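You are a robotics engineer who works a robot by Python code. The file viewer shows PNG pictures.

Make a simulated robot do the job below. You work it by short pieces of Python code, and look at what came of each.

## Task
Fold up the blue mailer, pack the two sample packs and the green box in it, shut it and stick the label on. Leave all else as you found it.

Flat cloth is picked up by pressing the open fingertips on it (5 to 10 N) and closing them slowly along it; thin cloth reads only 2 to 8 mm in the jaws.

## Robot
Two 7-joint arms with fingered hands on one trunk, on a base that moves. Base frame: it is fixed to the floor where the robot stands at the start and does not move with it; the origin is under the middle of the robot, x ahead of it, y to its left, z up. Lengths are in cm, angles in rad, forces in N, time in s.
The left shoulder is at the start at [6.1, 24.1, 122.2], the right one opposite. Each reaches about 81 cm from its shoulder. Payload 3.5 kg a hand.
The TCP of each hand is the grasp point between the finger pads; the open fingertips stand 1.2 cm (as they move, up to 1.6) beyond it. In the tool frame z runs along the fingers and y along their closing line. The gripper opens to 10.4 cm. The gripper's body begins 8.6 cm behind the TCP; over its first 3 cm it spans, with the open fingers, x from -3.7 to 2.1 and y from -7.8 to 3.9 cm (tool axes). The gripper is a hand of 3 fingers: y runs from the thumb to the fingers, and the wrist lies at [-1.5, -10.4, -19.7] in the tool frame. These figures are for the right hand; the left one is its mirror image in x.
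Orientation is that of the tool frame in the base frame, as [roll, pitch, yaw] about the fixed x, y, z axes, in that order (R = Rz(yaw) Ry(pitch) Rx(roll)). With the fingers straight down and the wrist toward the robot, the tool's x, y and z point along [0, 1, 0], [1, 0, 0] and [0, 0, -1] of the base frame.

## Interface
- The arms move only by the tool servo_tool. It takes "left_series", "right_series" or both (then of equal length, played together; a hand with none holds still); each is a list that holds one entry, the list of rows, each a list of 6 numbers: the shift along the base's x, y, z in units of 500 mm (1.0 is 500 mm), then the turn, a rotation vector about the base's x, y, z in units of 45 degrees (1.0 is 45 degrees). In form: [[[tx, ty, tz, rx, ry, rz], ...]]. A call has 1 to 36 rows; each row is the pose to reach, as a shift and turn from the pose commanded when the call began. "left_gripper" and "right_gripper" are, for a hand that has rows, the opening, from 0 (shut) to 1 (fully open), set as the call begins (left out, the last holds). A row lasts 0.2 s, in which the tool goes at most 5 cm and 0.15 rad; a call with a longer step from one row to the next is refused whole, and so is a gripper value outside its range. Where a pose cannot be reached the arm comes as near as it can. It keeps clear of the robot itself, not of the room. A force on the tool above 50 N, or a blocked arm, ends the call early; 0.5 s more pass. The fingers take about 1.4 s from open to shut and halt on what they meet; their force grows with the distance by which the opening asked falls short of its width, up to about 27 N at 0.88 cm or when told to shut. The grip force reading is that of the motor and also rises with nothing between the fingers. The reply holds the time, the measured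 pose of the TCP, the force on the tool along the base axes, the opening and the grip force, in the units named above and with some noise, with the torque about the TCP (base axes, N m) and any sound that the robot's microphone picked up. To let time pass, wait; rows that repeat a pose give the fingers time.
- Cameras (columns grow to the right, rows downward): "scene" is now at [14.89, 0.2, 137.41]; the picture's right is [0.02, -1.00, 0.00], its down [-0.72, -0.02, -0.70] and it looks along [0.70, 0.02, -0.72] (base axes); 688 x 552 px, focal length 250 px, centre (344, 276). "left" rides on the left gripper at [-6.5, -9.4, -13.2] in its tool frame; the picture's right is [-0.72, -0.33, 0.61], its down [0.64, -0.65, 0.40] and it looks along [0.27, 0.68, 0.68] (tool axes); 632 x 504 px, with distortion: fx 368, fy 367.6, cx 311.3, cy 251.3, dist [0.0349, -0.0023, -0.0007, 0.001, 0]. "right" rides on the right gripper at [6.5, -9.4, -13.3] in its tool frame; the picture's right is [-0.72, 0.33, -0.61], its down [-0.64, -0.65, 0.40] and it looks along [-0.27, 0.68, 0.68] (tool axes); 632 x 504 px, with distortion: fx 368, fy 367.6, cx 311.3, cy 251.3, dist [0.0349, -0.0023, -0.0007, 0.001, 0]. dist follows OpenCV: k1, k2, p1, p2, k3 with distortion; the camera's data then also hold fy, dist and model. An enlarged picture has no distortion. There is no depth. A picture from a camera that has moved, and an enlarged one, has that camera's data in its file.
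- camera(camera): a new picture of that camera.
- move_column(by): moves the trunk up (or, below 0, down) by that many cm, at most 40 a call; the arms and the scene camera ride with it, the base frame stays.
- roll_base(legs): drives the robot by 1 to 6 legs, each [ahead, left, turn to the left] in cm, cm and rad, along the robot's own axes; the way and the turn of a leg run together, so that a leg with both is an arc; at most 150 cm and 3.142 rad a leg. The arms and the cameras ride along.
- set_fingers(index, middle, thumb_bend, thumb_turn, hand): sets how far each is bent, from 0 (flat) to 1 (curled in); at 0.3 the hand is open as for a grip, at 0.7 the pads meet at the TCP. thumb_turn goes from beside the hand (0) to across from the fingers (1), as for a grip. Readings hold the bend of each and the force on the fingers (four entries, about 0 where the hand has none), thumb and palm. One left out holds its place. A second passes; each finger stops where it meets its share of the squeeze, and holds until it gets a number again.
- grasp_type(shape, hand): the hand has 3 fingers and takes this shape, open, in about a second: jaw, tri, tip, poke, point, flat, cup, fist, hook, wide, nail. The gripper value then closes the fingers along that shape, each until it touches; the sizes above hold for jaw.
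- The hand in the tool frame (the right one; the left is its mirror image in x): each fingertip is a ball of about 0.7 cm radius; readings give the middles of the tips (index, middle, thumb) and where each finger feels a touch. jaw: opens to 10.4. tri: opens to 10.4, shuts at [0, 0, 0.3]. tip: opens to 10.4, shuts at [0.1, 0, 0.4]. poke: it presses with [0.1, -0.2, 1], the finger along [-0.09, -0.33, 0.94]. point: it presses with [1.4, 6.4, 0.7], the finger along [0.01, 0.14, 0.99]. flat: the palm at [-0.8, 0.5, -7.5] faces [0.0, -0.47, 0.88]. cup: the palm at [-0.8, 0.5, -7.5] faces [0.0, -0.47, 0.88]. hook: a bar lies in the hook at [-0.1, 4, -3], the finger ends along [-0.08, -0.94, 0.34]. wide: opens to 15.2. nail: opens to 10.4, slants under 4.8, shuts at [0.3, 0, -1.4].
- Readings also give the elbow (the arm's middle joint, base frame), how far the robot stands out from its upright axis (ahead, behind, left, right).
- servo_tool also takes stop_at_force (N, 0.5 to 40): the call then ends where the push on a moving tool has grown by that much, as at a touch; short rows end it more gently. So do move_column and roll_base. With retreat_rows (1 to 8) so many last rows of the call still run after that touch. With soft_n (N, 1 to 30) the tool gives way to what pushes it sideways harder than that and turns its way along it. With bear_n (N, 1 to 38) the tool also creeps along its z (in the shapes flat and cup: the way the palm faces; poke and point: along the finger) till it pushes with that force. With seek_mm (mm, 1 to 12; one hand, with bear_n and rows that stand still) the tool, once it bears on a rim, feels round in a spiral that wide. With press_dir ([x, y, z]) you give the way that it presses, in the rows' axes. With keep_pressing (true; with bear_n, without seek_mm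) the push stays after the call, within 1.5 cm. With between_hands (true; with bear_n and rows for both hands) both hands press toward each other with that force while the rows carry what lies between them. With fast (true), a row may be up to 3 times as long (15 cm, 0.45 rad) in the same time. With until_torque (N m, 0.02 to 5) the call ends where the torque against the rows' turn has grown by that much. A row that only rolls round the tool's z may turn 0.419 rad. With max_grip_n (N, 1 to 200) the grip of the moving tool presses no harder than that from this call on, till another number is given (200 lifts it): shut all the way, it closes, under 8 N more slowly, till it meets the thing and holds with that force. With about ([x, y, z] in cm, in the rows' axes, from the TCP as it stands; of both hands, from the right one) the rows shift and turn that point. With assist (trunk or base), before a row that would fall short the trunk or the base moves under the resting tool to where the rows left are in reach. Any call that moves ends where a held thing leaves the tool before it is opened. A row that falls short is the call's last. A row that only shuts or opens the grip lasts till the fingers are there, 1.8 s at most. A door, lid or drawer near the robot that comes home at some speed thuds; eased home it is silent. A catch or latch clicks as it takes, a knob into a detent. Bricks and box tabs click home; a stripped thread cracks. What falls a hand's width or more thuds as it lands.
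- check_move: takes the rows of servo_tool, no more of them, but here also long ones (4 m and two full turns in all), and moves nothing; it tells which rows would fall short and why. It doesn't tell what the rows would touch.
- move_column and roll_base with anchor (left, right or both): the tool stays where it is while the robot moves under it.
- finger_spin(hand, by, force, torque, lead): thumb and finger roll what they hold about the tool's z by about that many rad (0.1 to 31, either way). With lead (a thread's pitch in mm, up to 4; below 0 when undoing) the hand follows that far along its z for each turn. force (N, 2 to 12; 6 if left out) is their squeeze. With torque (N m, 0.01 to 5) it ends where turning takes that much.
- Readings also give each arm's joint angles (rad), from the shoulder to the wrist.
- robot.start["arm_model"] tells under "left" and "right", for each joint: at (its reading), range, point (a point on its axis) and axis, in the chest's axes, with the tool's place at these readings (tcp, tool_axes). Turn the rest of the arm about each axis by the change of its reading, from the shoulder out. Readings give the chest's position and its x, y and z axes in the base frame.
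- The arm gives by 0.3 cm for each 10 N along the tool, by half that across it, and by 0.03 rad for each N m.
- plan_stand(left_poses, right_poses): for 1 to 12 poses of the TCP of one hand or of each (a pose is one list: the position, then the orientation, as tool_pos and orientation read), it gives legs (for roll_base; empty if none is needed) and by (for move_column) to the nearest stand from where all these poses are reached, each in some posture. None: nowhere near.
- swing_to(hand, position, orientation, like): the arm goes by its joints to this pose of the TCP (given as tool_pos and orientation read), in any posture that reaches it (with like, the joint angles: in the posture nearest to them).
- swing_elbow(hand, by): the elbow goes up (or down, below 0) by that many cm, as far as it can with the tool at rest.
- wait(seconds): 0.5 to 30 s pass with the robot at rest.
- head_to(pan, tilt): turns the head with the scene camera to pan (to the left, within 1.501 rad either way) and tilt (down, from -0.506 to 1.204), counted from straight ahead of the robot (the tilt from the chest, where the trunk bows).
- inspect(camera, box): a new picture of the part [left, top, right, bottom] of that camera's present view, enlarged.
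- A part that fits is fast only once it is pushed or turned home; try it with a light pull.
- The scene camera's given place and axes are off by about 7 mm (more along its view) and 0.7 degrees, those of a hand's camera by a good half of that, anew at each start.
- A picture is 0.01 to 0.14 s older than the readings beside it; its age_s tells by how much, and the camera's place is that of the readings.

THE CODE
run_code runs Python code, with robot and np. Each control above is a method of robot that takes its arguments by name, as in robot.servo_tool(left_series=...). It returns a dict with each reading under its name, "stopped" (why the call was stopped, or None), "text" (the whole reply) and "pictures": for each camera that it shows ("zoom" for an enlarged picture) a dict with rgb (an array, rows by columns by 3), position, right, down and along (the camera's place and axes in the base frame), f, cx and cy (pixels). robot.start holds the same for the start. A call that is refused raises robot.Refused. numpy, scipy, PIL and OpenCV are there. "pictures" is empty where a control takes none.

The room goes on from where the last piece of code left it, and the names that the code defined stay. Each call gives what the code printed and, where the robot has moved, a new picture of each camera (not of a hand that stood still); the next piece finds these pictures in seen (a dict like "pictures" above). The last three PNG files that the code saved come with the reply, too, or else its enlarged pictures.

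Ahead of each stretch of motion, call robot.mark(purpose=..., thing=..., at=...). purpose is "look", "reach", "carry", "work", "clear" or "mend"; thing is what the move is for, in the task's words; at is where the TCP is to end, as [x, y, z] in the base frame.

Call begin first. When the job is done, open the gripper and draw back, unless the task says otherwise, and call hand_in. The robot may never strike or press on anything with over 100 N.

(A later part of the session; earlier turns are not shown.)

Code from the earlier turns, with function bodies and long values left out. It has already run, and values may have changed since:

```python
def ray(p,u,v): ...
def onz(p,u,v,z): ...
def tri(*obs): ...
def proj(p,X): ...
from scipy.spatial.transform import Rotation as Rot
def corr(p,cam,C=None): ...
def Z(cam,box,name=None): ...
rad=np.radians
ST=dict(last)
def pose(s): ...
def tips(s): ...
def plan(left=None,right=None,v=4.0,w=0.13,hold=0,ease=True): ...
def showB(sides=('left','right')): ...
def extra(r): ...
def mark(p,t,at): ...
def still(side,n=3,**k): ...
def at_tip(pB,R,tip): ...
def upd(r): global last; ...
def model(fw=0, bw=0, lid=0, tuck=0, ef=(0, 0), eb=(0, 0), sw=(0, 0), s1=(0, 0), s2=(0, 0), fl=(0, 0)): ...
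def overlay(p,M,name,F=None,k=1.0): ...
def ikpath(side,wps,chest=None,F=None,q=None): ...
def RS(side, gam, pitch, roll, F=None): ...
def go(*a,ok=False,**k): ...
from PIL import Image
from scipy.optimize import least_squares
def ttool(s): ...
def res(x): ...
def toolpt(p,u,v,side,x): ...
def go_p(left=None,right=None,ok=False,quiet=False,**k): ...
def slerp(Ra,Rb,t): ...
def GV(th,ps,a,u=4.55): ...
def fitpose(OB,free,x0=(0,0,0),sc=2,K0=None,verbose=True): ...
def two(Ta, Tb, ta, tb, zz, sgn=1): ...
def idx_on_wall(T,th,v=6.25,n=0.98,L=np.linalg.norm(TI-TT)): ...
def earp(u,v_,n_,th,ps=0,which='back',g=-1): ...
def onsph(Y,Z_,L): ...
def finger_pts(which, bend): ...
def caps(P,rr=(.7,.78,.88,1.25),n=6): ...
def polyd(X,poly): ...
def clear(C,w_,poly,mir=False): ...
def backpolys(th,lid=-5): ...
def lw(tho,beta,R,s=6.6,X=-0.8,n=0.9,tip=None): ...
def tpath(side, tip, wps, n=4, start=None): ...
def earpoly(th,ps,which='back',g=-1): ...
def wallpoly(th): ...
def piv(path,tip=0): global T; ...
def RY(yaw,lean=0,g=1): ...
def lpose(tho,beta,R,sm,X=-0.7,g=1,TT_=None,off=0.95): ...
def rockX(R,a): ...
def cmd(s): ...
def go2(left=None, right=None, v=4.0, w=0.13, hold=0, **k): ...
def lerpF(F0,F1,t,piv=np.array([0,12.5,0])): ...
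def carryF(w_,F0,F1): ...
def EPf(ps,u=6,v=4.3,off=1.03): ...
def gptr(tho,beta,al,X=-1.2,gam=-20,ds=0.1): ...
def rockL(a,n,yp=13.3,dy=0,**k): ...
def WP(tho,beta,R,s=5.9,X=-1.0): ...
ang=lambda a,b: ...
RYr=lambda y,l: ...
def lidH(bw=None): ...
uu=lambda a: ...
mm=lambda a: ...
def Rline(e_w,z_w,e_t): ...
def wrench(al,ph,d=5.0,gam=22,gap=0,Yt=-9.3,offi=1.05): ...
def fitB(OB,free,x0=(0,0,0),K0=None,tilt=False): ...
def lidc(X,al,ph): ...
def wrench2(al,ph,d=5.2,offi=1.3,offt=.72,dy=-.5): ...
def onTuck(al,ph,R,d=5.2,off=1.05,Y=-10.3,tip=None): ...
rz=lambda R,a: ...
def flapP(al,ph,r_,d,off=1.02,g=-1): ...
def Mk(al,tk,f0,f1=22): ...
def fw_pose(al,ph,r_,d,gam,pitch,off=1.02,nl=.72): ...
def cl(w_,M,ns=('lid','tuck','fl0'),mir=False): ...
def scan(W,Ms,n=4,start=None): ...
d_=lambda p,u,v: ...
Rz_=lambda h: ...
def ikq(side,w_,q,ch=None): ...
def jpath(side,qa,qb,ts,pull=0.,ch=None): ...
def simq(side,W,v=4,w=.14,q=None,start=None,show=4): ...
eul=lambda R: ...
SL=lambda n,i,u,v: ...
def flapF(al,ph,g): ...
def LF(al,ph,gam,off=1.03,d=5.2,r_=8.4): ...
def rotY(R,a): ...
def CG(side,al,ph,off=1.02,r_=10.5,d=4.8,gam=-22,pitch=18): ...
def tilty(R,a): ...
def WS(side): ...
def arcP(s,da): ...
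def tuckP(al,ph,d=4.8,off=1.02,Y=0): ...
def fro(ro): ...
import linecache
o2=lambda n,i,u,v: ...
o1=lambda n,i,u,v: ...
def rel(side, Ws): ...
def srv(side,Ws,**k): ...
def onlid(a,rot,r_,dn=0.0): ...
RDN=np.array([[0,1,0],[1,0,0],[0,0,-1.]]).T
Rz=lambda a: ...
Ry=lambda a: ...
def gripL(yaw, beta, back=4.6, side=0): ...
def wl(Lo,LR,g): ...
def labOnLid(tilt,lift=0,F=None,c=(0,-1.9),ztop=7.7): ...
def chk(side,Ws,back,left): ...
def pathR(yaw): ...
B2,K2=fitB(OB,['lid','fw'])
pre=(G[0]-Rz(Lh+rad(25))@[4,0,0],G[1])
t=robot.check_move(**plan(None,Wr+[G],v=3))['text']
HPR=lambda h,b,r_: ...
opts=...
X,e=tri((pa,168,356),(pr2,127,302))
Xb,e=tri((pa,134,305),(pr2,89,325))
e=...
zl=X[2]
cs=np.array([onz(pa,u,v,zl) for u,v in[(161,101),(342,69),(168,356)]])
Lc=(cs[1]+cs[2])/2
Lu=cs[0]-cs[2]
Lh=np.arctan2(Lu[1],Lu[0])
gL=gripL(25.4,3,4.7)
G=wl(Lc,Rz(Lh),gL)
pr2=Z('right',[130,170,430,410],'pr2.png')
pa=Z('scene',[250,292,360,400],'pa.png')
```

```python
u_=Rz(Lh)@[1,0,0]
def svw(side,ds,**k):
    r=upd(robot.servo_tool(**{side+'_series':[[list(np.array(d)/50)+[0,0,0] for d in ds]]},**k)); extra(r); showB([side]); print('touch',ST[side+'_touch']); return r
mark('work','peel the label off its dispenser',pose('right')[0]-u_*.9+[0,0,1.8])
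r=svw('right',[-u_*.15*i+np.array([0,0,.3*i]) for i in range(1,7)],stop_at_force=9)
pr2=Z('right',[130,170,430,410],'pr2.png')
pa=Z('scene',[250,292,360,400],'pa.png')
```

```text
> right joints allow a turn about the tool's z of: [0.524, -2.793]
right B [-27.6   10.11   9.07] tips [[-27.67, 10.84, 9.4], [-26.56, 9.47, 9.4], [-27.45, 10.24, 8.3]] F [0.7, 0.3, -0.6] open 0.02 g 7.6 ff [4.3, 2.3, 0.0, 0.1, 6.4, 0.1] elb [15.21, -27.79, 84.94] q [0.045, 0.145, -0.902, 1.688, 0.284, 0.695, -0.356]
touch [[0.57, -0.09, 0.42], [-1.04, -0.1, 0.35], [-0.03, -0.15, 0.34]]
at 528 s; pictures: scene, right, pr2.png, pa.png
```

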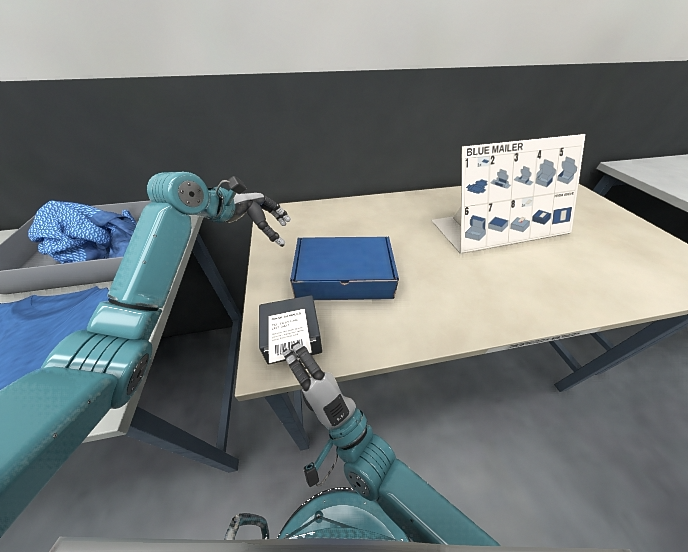

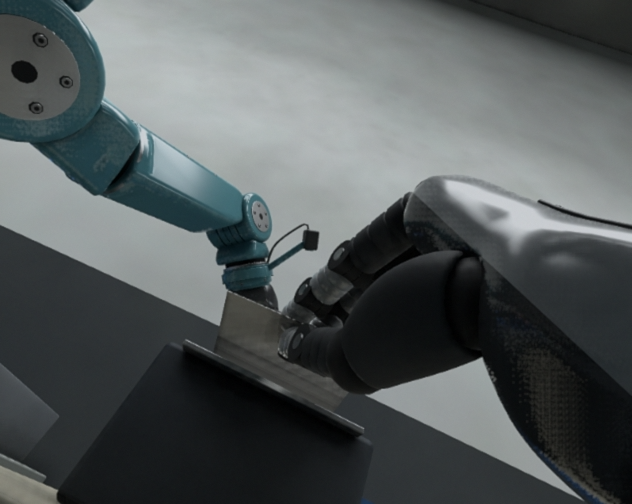

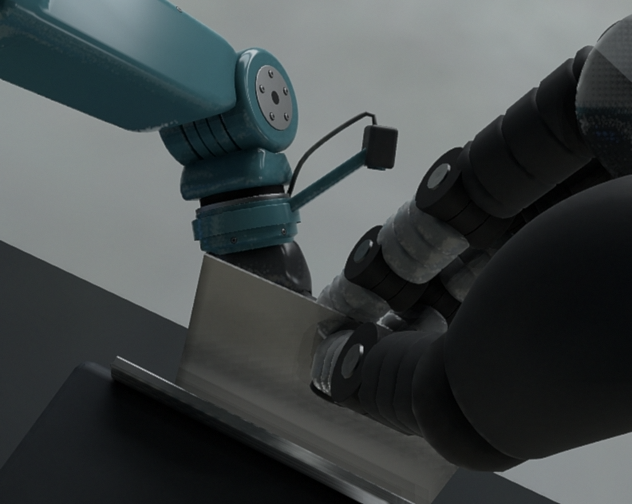

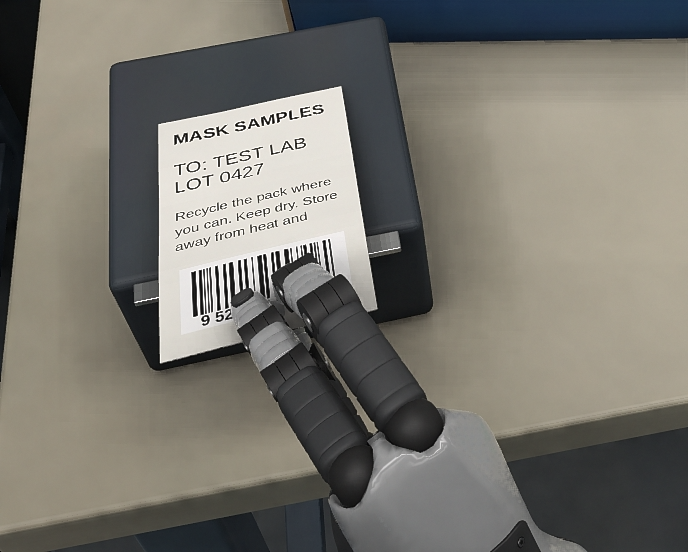

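```python
B=B2;K=K2
pR,RR=pose('right')
Rm=Rz(B.h+rad(3))@Ry(rad(6))@gL[1]
Wr=[(pR+[0.3,-.3,4],RR),(np.array([52,4.5,97.5]),Rm)]
t=robot.check_move(**plan(None,Wr,v=2.5))['text']; print(t[:100])
mark('carry','label',wl(*labOnLid(20),gL)[0])
r=go(right=Wr,v=2.5); print(ST['right_touch'])
pr2=Z('right',[130,220,430,500],'pr2.png')
pa=Z('scene',[275,240,385,345],'pa.png')
```

```text
Traceback (most recent call last):
  File "code268", line 5, in <module>
    t=robot.check_move(**plan(None,Wr,v=2.5))['text']; print(t[:100])
                         ~~~~^^^^^^^^^^^^^^^
  File "code15", line 40, in plan
    D={s:dense(s,x) for s,x in(('left',left),('right',right)) if x}
         ~~~~~^^^^^
  File "code15", line 19, in dense
    p0,Rs=start or pose(s)
                   ~~~~^^^
  File "code15", line 15, in pose
    def pose(s): return np.array(ST[s+'_tool_pos'],float),Rm(ST[s+'_orientation'])
                                                          ~~^^^^^^^^^^^^^^^^^^^^^^
TypeError: 'numpy.ndarray' object is not callable
at 528 s; pictures: none, as the robot has not moved
```

```python
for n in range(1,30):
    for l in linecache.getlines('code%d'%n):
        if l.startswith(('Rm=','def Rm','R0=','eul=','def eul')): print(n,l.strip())
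Rmid=Rm
Rm=lambda e:Rot.from_euler('xyz',e).as_matrix()
R0=RDN.copy()
assert np.allclose(pose('right')[1],RR)
t=robot.check_move(**plan(None,Wr,v=2.5))['text']; print(t[:100])
mark('carry','label',wl(*labOnLid(20),gL)[0])
r=go(right=Wr,v=2.5); print(ST['right_touch'])
pr2=Z('right',[130,220,430,500],'pr2.png')
pa=Z('scene',[275,240,385,345],'pa.png')
```

```text
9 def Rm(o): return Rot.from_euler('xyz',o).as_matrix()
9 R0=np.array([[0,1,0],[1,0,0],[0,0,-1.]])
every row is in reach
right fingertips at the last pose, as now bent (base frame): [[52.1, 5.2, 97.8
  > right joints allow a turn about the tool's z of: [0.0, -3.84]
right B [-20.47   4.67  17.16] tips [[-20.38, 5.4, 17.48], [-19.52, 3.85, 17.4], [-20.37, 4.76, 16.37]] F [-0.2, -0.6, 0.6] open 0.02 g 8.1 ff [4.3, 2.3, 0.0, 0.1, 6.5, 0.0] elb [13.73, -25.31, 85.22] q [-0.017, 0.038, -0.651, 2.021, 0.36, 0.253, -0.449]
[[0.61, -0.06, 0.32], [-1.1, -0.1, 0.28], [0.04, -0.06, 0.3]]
at 530 s; pictures: scene, right, pr2.png, pa.png
```

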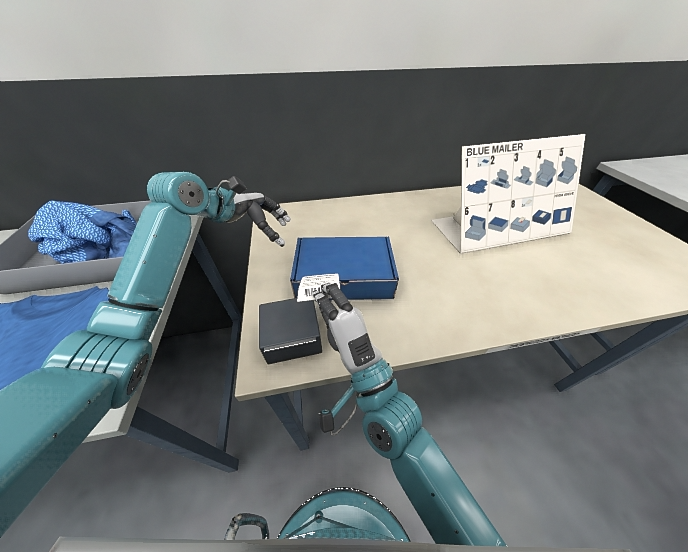

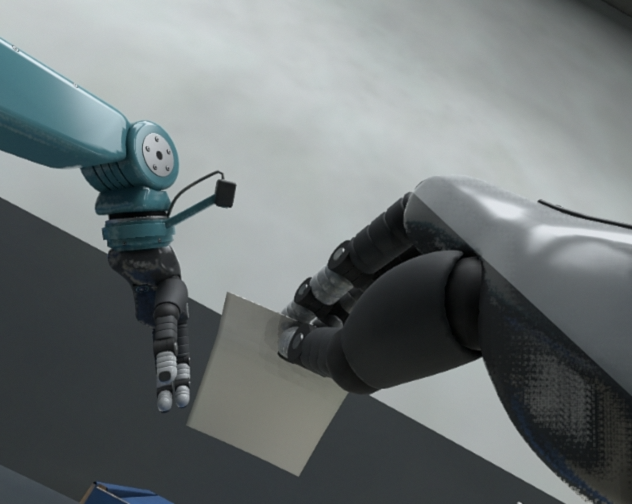

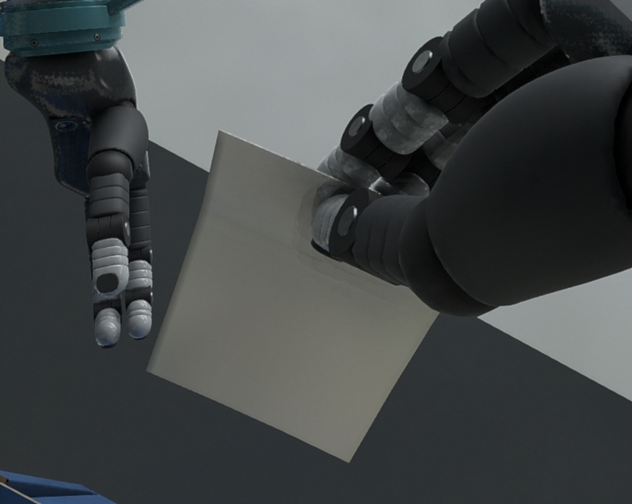

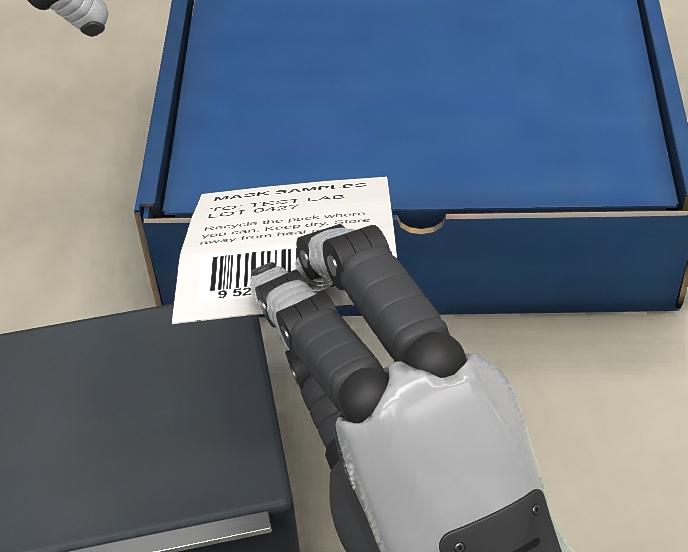

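```python
pb=Z('scene',[294,268,344,308],'pb.png')
pl2=Z('left',[350,330,632,504],'pl2.png')
pl=robot.camera(camera='left')['pictures']['left']; Image.fromarray(pl['rgb']).save('pl.png')
pR,RR=pose('right'); LC={}
for k,a,b in[('far L',(202,194),(147,372)),('far R',(387,177),(350,462)),('near L',(173,323),(219,130))]:
    X,e=tri((pa,*a),(pr2,*b)); LC[k]=X; print(k,B.b(X).round(2),e,'tool',((X-pR)@RR).round(2))
print(np.linalg.norm(LC['far L']-LC['far R']),np.linalg.norm(LC['far L']-LC['near L']))
```

```text
far L [-11.62   8.89  12.45] [0.04, 0.04] tool [-0.61 -3.23 10.37]
far R [-11.15   1.5   12.81] [0.01, 0.01] tool [-7.34 -3.04  7.26]
near L [-21.69   8.37  16.91] [0.03, 0.03] tool [ 3.83 -0.32  0.7 ]
7.409291574465708 11.029673541752059
at 530 s; pictures: pb.png, pl2.png, pl.png
```

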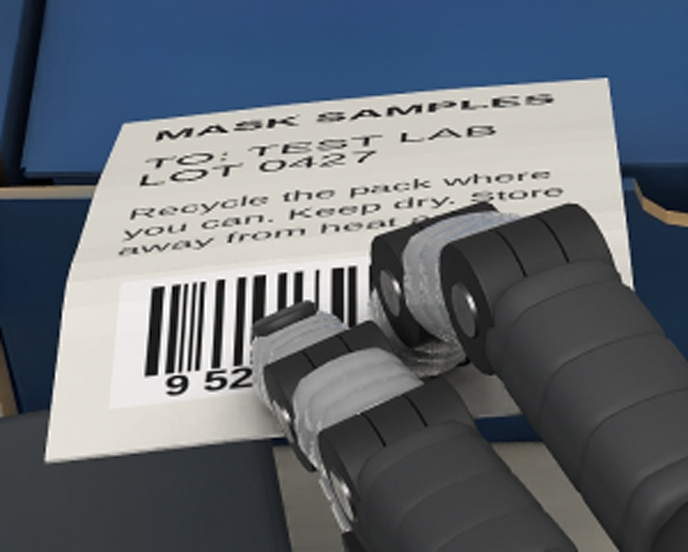

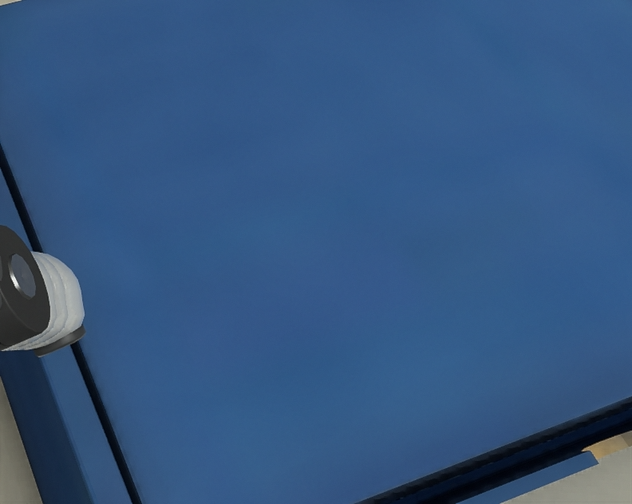

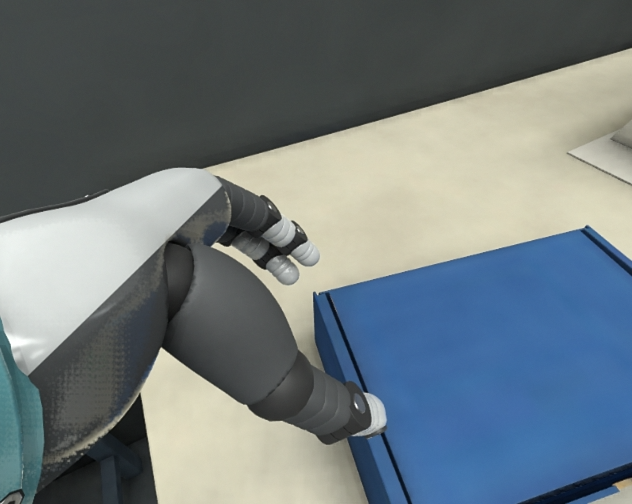

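```python
Rx=lambda a:Rot.from_euler('x',a).as_matrix()
pR,RR=pose('right'); FE=np.array([(LC[k]-pR)@RR for k in('far L','far R')]); fe=FE.mean(0)
e=B.R.T@RR@(FE[0]-FE[1]); yaw_=np.arctan2(-e[0],e[1]); rol_=np.arcsin(e[2]/np.linalg.norm(e)); print(np.degrees([yaw_,rol_]))
Rsq=B.R@Rx(-rol_*.8)@Rz(-yaw_+rad(.3))@B.R.T@RR   # label square to the box, tilt 6
Rtl=lambda t:B.R@Ry(rad(t-6))@B.R.T@Rsq
Hv=(B.w([5.55,-1.9,9.2])-Rtl(13)@fe,Rtl(13)); print(B.b(Hv[0]))
Wr=[(B.w([-11,0.8,17]),slerp(RR,Hv[1],.6)),Hv]
pL,RL=pose('left'); RP=RS('left',5,62,0); TS=np.array([[-.6,.6,.4],[1.1,.6,.4],[0,-.75,.3]])
print((B.R.T@RP).round(2),(TS@RP.T@B.R).round(2))
HL=at_tip(np.array([5.2,3.5,14.5]),RP,TS[1])
for nm,w_ in(('hover',Hv),):
    print(nm,[B.b(w_[0]+w_[1]@np.array(x)).round(1).tolist() for x in([6.5,-9.4,-13.3],[-1.5,-10.4,-19.7],[0,-7.8,-10],[0,-3,-1.3])])
PinL=at_tip(np.array([4.7,-1.9,8.6]),RP,TS[1])
ikpath('left',[HL,PinL,at_tip(np.array([-5,-1.9,8.3]),RP,TS[1])]); ikpath('right',Wr)
print(robot.check_move(**plan([HL,PinL],Wr+[Hv]))['text'][:200])
```

```text
[ 3.59 -2.75]
[-2.93 -2.08 14.8 ]
[[-0.08  1.    0.04]
 [ 0.88  0.09 -0.47]
 [-0.47  0.   -0.88]] [[ 0.66 -0.66 -0.07]
 [ 0.53  0.83 -0.87]
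 [-0.73 -0.21 -0.26]]
hover [[-19.7, -1.7, 9.7], [-22.3, -11.6, 9.2], [-13.8, -6.2, 9.6], [-4.9, -2.6, 12.2]]
tcp [ 4.7  2.7 15.4] err 0.0 0 q [ 1.2   0.06 -0.55  1.19  0.48 -1.27  0.82] elb [-29.  25.  21.] wr [-7. 12. 32.] d 51
tcp [ 4.2 -2.7  9.5] err 0.0 0 q [ 1.14 -0.05 -0.62  1.04  0.38 -1.11  0.88] elb [-30.  22.  20.] wr [-7.  7. 26.] d 53
tcp [-5.5 -2.7  9.2] err 0.0 0 q [ 0.89  0.05 -0.67  1.61  0.27 -1.37  1.05] elb [-35.  25.  14.] wr [-17.   7.  26.] d 44
tcp [-11.    0.8  17. ] err 0.0 0 q [ 0.2   0.01 -0.5   1.86  0.46  0.15 -0.35] elb [-54. -22.   5.] wr [-30.  -9.  11.] d 39
tcp [-2.9 -2.1 14.8] err 0.0 0 q [ 0.43  0.06 -0.47  1.57  0.52  0.21 -0.24] elb [-48. -23.   6.] wr [-22. -12.   9.] d 45
every row is in reach
left fingertips at the last pose, as now bent (base frame): [[81.9, -0.8, 89.7], [81.5, 0.6, 88.9], [72.6, -1.8, 89.5]]
right fingertips at the last pose, as now bent (base frame
at 530 s; pictures: scene
```

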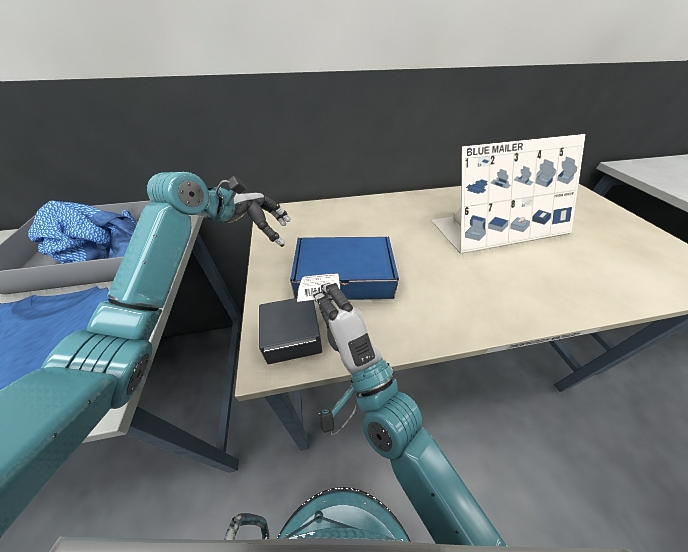

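```python
mark('carry','label',Hv[0])
r=go(left=[HL],right=Wr,v=2.0,left_gripper=0.0); print(ST['right_touch'],ttool('left'))
pa=Z('scene',[305,222,385,290],'pa.png')
pr2=Z('right',[130,220,430,500],'pr2.png')
```

```text
> left joints allow a turn about the tool's z of: [1.222, -1.047]
  > right joints allow a turn about the tool's z of: [0.175, -2.793]
left B [ 4.63  2.65 15.45] tips [[5.74, 2.0, 15.37], [5.34, 3.52, 14.62], [3.09, 2.38, 15.17]] F [-0.4, 0.0, 0.0] open 0.76 g 0.1 ff [0.2, 0.1, 0.0, 0.0, 0.1, 0.0] elb [41.69, 24.73, 102.16] q [1.215, 0.091, -0.599, 1.183, 0.524, -1.253, 0.852]
right B [-2.93 -2.1  14.81] tips [[-2.62, -1.41, 15.26], [-2.12, -2.99, 14.98], [-2.93, -1.97, 14.02]] F [-0.2, 0.5, 0.1] open 0.02 g 7.9 ff [3.9, 2.6, 0.0, 0.0, 6.2, 0.0] elb [27.1, -25.51, 86.66] q [0.426, 0.049, -0.466, 1.569, 0.508, 0.215, -0.234]
[[0.52, 0.0, 0.22], [-1.08, -0.12, 0.29], [-0.03, -0.11, 0.28]] [[-0.63  1.05  0.42]
 [ 1.1   0.78  0.36]
 [ 0.01 -1.56  0.31]]
at 532 s; pictures: scene, right, left, pa.png, pr2.png
```

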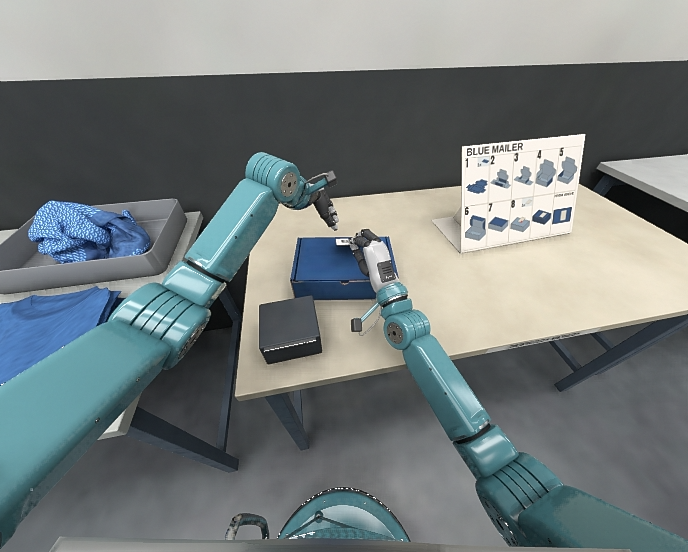

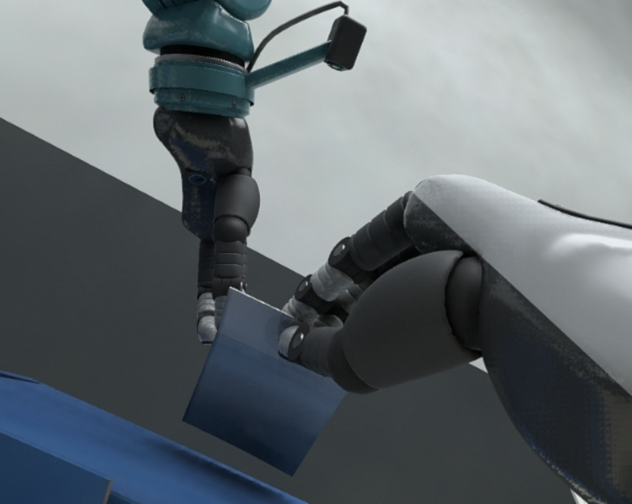

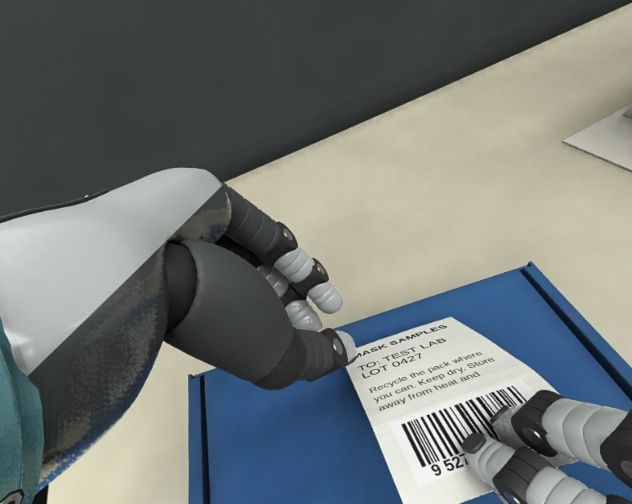

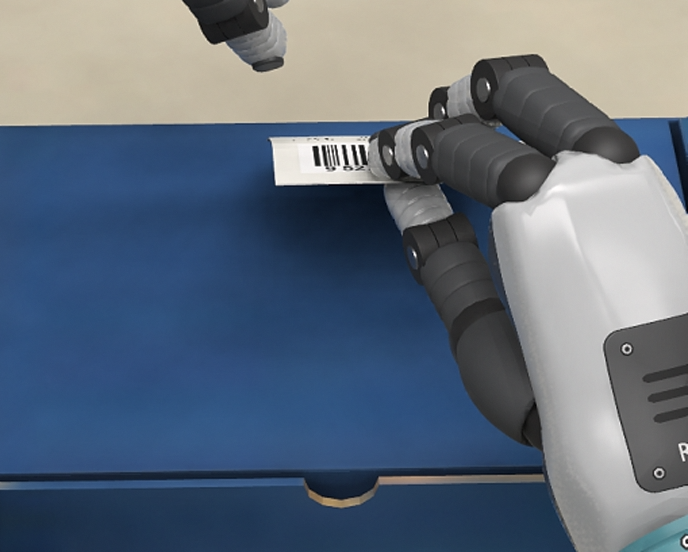

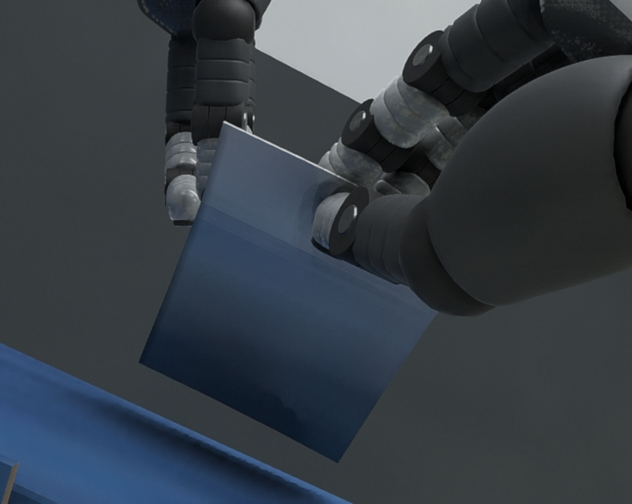

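```python
pl2=Z('left',[330,245,632,504],'pl2.png')
pl3=Z('left',[150,330,370,504],'pl3.png')
pl=corr(robot.camera(camera='left')['pictures']['left'],'left')
M=model(**K); overlay(pl,{k:M[k] for k in('lid','out0','out1','back')},'o.png',k=2)
```

```text
at 532 s; pictures: pl2.png, pl3.png, o.png
```

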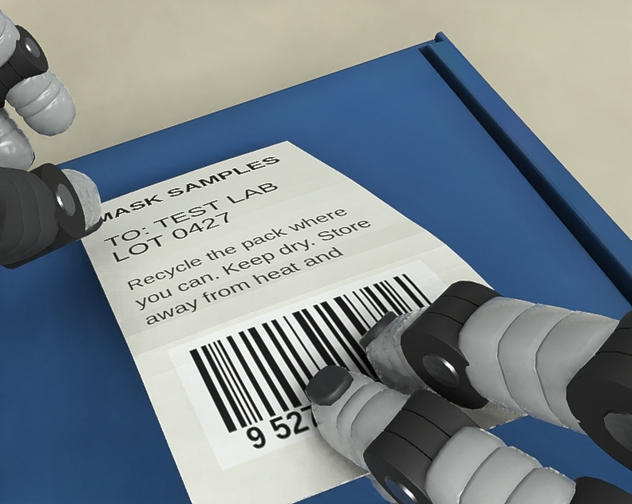

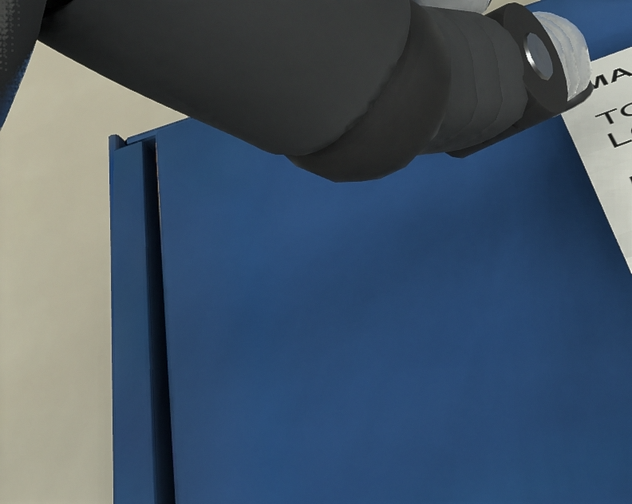

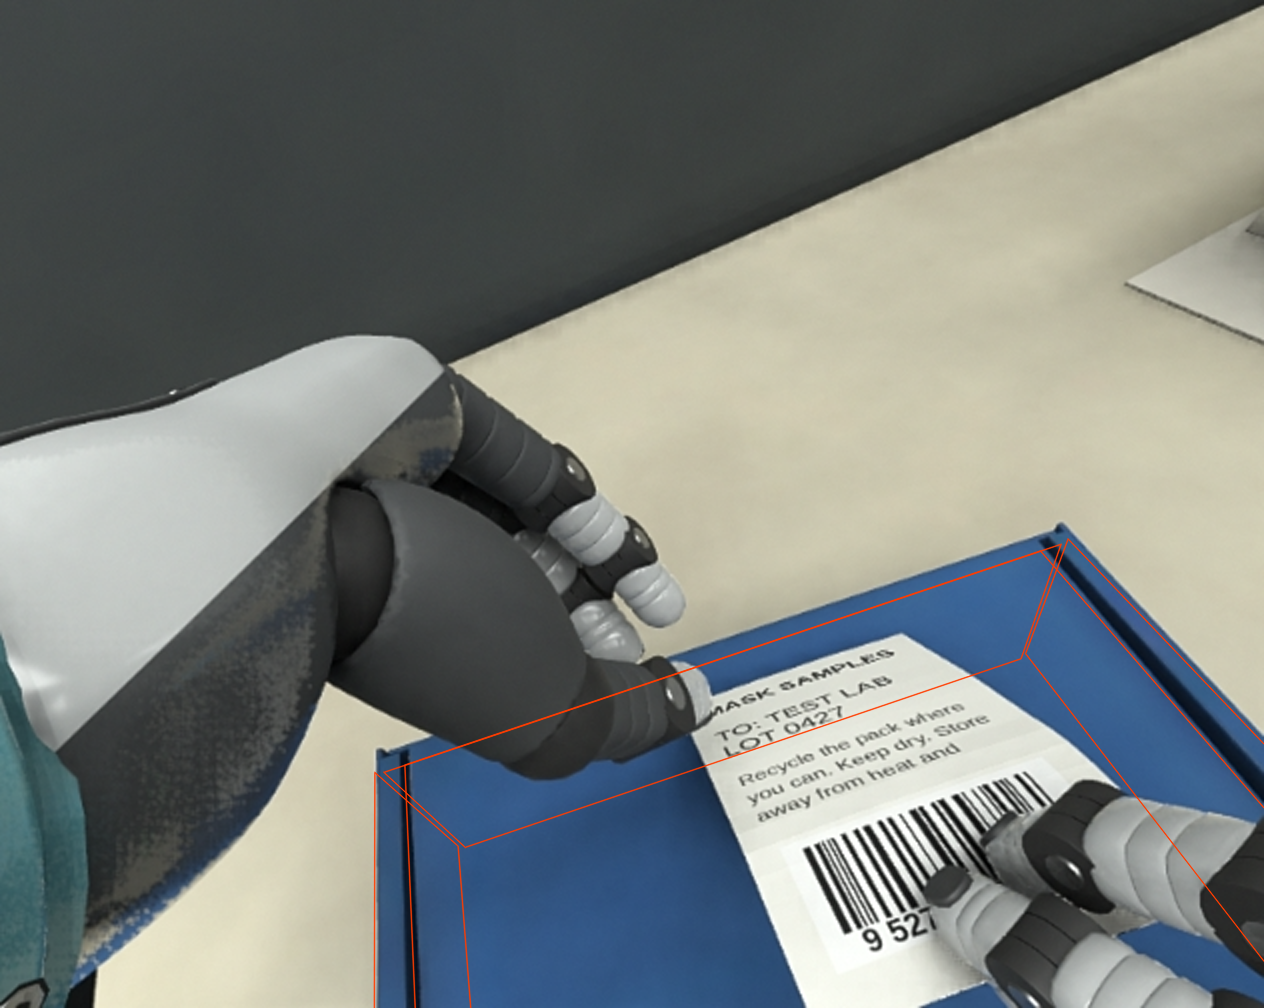

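```python
OB=[(pl2,'out0',2,440,35),(pl3,'out1',2,114,138),(pl2,'lid',0,420,47),(pl3,'lid',3,157,136)]
B3,_=fitB(OB,[]); print(B3.o,np.degrees(B3.h))
pR,RR=pose('right'); LC={}
for k,ob in[('far R',[(pl2,289,141),(pr2,338,463)]),('near L',[(pa,276,185),(pr2,224,121)]),('j1 L',[(pl2,134,360),(pr2,202,203)]),('j1 L s',[(pa,272,143),(pr2,202,203)])]:
    X,e=tri(*ob); LC[k]=X; print(k,B3.b(X).round(2),e,'tool',((X-pR)@RR).round(2))
# far L: on the right camera's ray, 7.5 from far R; and on the far edge's line in the left camera
o,d=ray(pr2,139,362); ts=np.linspace(15,35,4001); Xs=o+np.outer(ts,d)
uv=proj(pl2,Xs); a=np.array([289,141.]); b=np.array([103,199.]); n=np.array([-(b-a)[1],(b-a)[0]]); i=np.argmin(np.abs((uv-a)@n))
LC['far L']=Xs[i]; print('far L',B3.b(Xs[i]).round(2),uv[i].round(0),np.linalg.norm(Xs[i]-LC['far R']))
print('TCP',B3.b(pR))
```

```text
shift [ 0.55 -0.19 -0.27] tilt 0.0 {} res [3.3, 3.7, 2.7, 4.1]
[73.36  1.38 80.3 ] 4.540680192661371
far R [ 5.64 -5.11  8.98] [0.18, 0.18] tool [-7.31 -3.13  8.01]
near L [-4.66  1.96 14.93] [0.03, 0.03] tool [ 4.01 -0.27  0.58]
j1 L [-0.58  2.07 13.71] [0.14, 0.14] tool [ 2.31 -0.35  4.48]
j1 L s [-1.07  2.11 13.61] [0.02, 0.02] tool [ 2.53 -0.58  4.09]
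far L [5.7  2.64 9.22] [ 56. 214.] 7.751495937998205
TCP [-3.48 -1.92 14.81]
at 532 s; pictures: none, as the robot has not moved
```

```python
def labpts(x):
    R=Rot.from_euler('xyz',rad(x[3:6])).as_matrix(); P=lambda s,z,y:x[:3]+R@np.array([s,y,z])
    return dict(nL=P(0,0,3.75),nR=P(0,0,-3.75),jL=P(x[6],0,3.75),jR=P(x[6],0,-3.75),fL=P(x[7],x[8],3.75),fR=P(x[7],x[8],-3.75))
def fitlab(PT,LN,F,x0):
    def res(x):
        L=labpts(x); o=[]
        for p,k,u,v,w in PT: o+=list((proj(p,F.w(L[k]))[0]-[u,v])*w)
        for p,k1,k2,u,v,w in LN:
            a,b=proj(p,F.w(np.array([L[k1],L[k2]]))); t=(b-a)/np.linalg.norm(b-a); o.append(((u-a[0])*t[1]-(v-a[1])*t[0])*w)
        return np.array(o)
    s=least_squares(res,x0,loss='soft_l1',f_scale=2); L=labpts(s.x); h=(L['fL']-L['fR'])/7.5
    print(s.x.round(2),s.fun.round(1)); print({k:v.round(2).tolist() for k,v in L.items()},'yaw',np.degrees(np.arctan2(-h[0],h[1])).round(1),'roll',np.degrees(np.arcsin(h[2])).round(1)); return s.x,L
PT=[(pl2,'fR',289,141,1),(pl2,'jL',134,360,.7),(pl2,'jR',446,245,.5),(pr2,'fR',338,463,.6),(pr2,'fL',139,362,.6),(pr2,'nL',224,121,.6),(pa,'nL',276,185,.2)]
LN=[(pl2,'fL','fR',103,199,1),(pl2,'nL','jL',191,503,1),(pl2,'nL','nR',300,502,1),(pl2,'nL','nR',527,414,1),(pl2,'nR','jR',493,290,.7),(pr2,'nL','nR',330,172,.6),(pr2,'nL','jL',202,203,.6)]
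xl,Lp=fitlab(PT,LN,B3,np.array([-4.6,-1.8,14.9,0,16,1,4.,11,-2.5]))
```

```text
[-3.91 -1.92 15.    2.69 20.55  2.84  3.68 11.02 -2.15] [-7.6 -0.7 -2.   0.3 -0.1  0.6  2.6  0.3  4.2  0.3  6.6  1.8  0.8 -4.2  2.7 -1.  -0.2  0.4 -0.2 -0.  -5.2]
{'nL': [-4.03, 1.82, 15.17], 'nR': [-3.78, -5.66, 14.84], 'jL': [-0.59, 2.0, 13.88], 'jR': [-0.34, -5.49, 13.55], 'fL': [5.52, 2.4, 9.29], 'fR': [5.76, -5.09, 8.96]} yaw 1.9 roll 2.5
at 532 s; pictures: none, as the robot has not moved
```

```python
pl4=Z('left',[340,300,480,412],'pl4.png')
PT=[(pl2,'fR',289,141,1),(pl2,'jL',134,360,.7),(pl2,'jR',446,245,.5),(pr2,'fR',338,463,.08),(pr2,'fL',139,362,.08),(pr2,'nL',224,121,.08)]
LN=[(pl2,'fL','fR',103,199,1),(pl2,'nL','jL',191,503,1),(pl2,'nL','nR',300,502,1),(pl2,'nL','nR',527,414,1),(pl2,'nR','jR',493,290,.7)]
xl,Lp=fitlab(PT,LN,B3,xl)
PT=[(pr2,'fR',338,463,1),(pr2,'fL',139,362,1),(pr2,'nL',224,121,1),(pr2,'jL',202,203,.3),(pa,'nL',276,185,.3),(pl2,'fR',289,141,.1),(pl2,'jL',134,360,.1)]
LN=[(pr2,'nL','nR',330,172,1),(pr2,'nL','jL',202,203,1),(pa,'nL','nR',385,181,.3)]
xr,Lr=fitlab(PT,LN,B3,xl)
```

```text
[-3.89 -1.95 14.9   2.51 20.02  2.52  3.67 10.68 -1.94] [-1.  -2.  -0.8 -0.4  0.5  0.8  0.9 -0.6  1.1 -0.6  0.8  0.6  3.2  0.4 -0.9  0.9 -0.2]
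{'nL': [-4.0, 1.8, 15.05], 'nR': [-3.78, -5.69, 14.74], 'jL': [-0.56, 1.95, 13.8], 'jR': [-0.34, -5.54, 13.49], 'fL': [5.36, 2.3, 9.58], 'fR': [5.57, -5.19, 9.27]} yaw 1.7 roll 2.4
[-4.47 -1.75 14.82  2.17 17.82  2.82  4.19 11.15 -2.45] [ 0.2 -0.4 -0.1  0.4  0.3 -0.7  0.   0.3 -0.7 -0.5 -0.9  0.7 -1.   0.8  0.7 -0.4  0.5]
{'nL': [-4.61, 2.0, 14.96], 'nR': [-4.33, -5.49, 14.69], 'jL': [-0.62, 2.19, 13.67], 'jR': [-0.34, -5.3, 13.4], 'fL': [5.24, 2.57, 9.22], 'fR': [5.52, -4.92, 8.95]} yaw 2.2 roll 2.1
at 532 s; pictures: pl4.png
```

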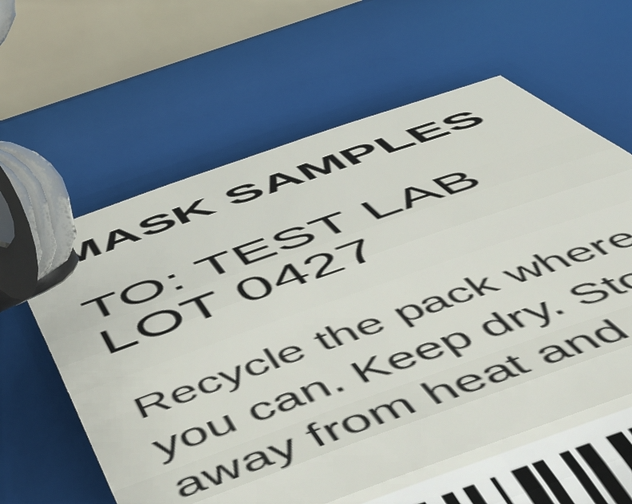

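```python
B=B3
pR,RR=pose('right')
Rsq=B.R@Rx(rad(-2.3))@Rz(rad(-2.0))@B.R.T@RR
Rtl=lambda t:B.R@Ry(rad(t-13))@B.R.T@Rsq
SEQ=[(13,-3.35,14.6),(13,-3.28,14.2),(13,-3.25,13.8),(13.5,-3.28,13.4),(16,-3.55,12.8),(19,-3.8,12.2),(23,-4.0,11.5),(26,-4.05,11.0),(28,-4.05,10.7),(28,-4.05,10.7)]
Ws=[(B.w([x,-1.95,z]),Rtl(t)) for t,x,z in SEQ]
HTs=caps(np.array([[0,-.76,.24],[0,-2.1,-1.25],[0,-3.6,-3.7],[0,-4.1,-6.2],[0,-4.2,-8.8]]),(.72,.85,1.0,1.5,1.3))
M=model(**K); print([round(float(clear(HTs,Ws[-1],M[n])[0]),2) for n in('lid','front')],[B.b(Ws[-1][0]+Ws[-1][1]@np.array(x)).round(1).tolist() for x in([6.5,-9.4,-13.3],[-1.5,-10.4,-19.7])])
print(robot.check_move(right_series=[rel('right',Ws)])['text'][:60])
mark('carry','label',Ws[-1][0])
r=srv('right',Ws)
pl2=Z('left',[330,245,632,504],'pl2.png')
pa=Z('scene',[305,222,385,290],'pa.png')
```

```text
[1.0, 0.62] [[-21.6, -1.1, 10.1], [-24.5, -11.0, 10.8]]
every row is in reach
right fingertips at the last pose, as 
  > right joints allow a turn about the tool's z of: [0.0, -5.411]
right B [-4.09 -1.93 10.63] tips [[-3.66, -1.22, 10.95], [-3.27, -2.83, 10.63], [-4.29, -1.83, 9.86]] F [-0.7, 0.2, -0.2] open 0.02 g 7.4 ff [4.0, 2.4, 0.0, 0.0, 6.4, 0.0] elb [23.77, -20.76, 85.91] q [0.318, -0.124, -0.288, 1.672, 0.449, -0.148, -0.323]
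touch [[0.61, -0.07, 0.25], [-1.12, -0.11, 0.27], [0.02, -0.14, 0.32]]
at 535 s; pictures: scene, right, left, pl2.png, pa.png
```

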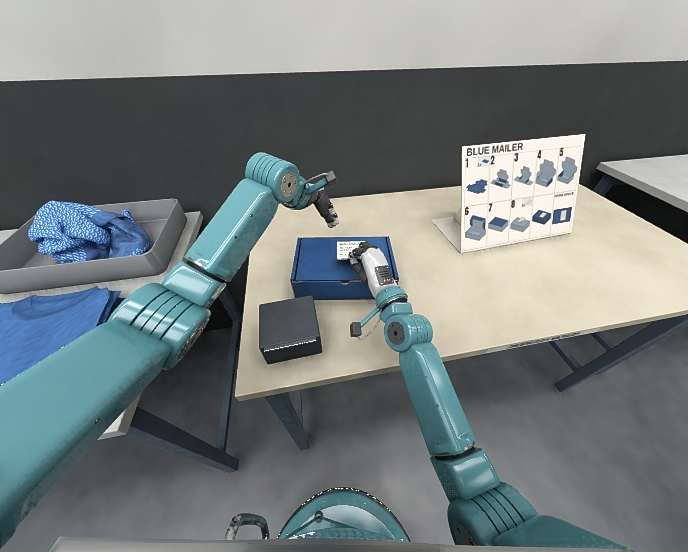

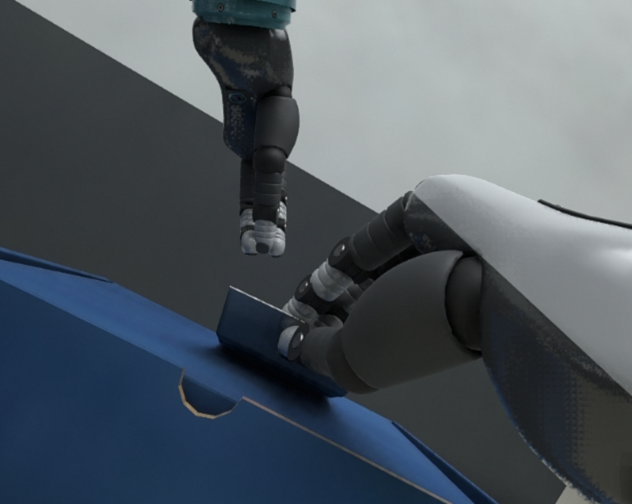

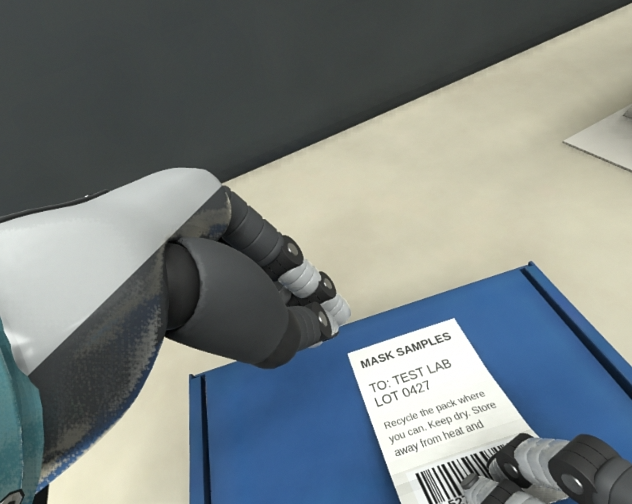

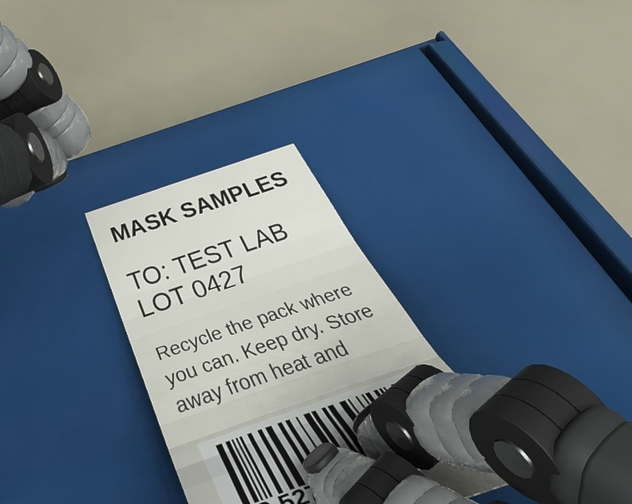

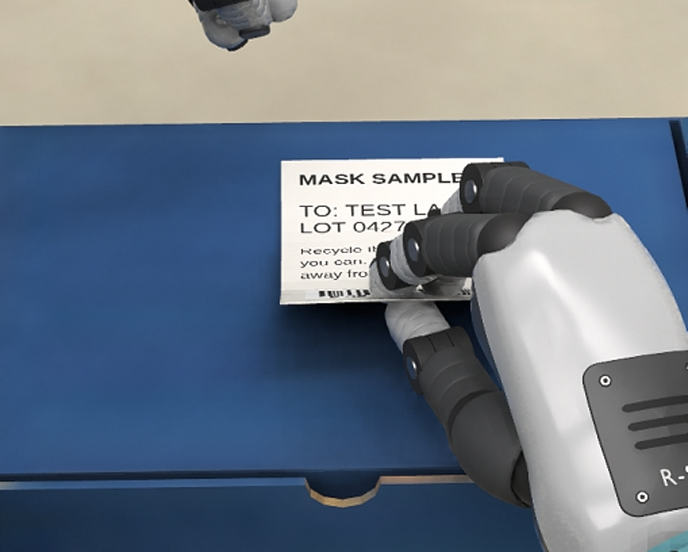

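```python
zt=B.o[2]+7.92
for nm,p,u,v in[('fL',pl2,85,213),('fR',pl2,294,143),('fL s',pa,281,160),('fR s',pa,504,157)]: print(nm,B.b(onz(p,u,v,zt)).round(2))
for nm,p,u,v in[('back edge',pl2,200,116),('back edge',pl2,400,50),('back s',pa,281,123),('back s',pa,504,120),('lid R s',pa,668,119)]: print(nm,B.b(onz(p,u,v,B.o[2]+7.95)).round(2))
print(ttool('left'),ST['left_gripper_force'])
```

```text
fL [6.08 1.77 7.92]
fR [ 6.08 -5.75  7.92]
fL s [5.37 1.99 7.92]
fR s [ 5.43 -5.54  7.92]
back edge [ 8.22 -3.3   7.95]
back edge [  8.19 -10.94   7.95]
back s [7.37 1.99 7.95]
back s [ 7.43 -5.69  7.95]
lid R s [  7.41 -11.34   7.95]
[[-0.69  0.29  0.34]
 [ 1.14 -0.01  0.26]
 [ 0.2  -0.06  0.11]] 27.3
at 535 s; pictures: none, as the robot has not moved
```

```python
pR,RR=pose('right'); TS=ttool('left')
WL=[at_tip(np.array([4.9,0.5,12.6]),RP,TS[1]),at_tip(np.array([4.7,-1.6,10.3]),RP,TS[1])]
mark('reach','far end of the label',WL[-1][0])
r=go(left=WL,right=[(pR+B.R@[-.47,.03,.05],RR)],v=1.6); print(ST['right_touch'])
pa=Z('scene',[305,222,385,290],'pa.png')
pl2=Z('left',[250,220,632,504],'pl2.png')
```

```text
> left joints allow a turn about the tool's z of: [0.873, -0.698]
  > right joints allow a turn about the tool's z of: [0.0, -5.411]
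left B [ 5.06 -2.52 10.84] tips [[5.51, -3.34, 10.75], [5.1, -1.95, 10.17], [5.06, -2.52, 10.78]] F [0.3, 0.3, -0.5] open 0.02 g 27.5 ff [0.0, 0.0, 0.0, 0.1, 0.0, 0.0] elb [41.91, 20.63, 102.27] q [1.223, -0.037, -0.675, 0.962, 0.463, -1.068, 0.89]
right B [-4.49 -1.75 10.72] tips [[-4.06, -1.05, 11.04], [-3.67, -2.65, 10.72], [-4.68, -1.66, 9.95]] F [0.5, -0.7, 0.0] open 0.02 g 8.3 ff [4.1, 2.6, 0.0, 0.0, 6.4, 0.0] elb [23.72, -21.55, 85.85] q [0.309, -0.108, -0.309, 1.686, 0.325, -0.145, -0.187]
[[0.57, -0.02, 0.32], [-1.06, 0.0, 0.29], [-0.05, -0.14, 0.33]]
at 537 s; pictures: scene, right, left, pa.png, pl2.png
```

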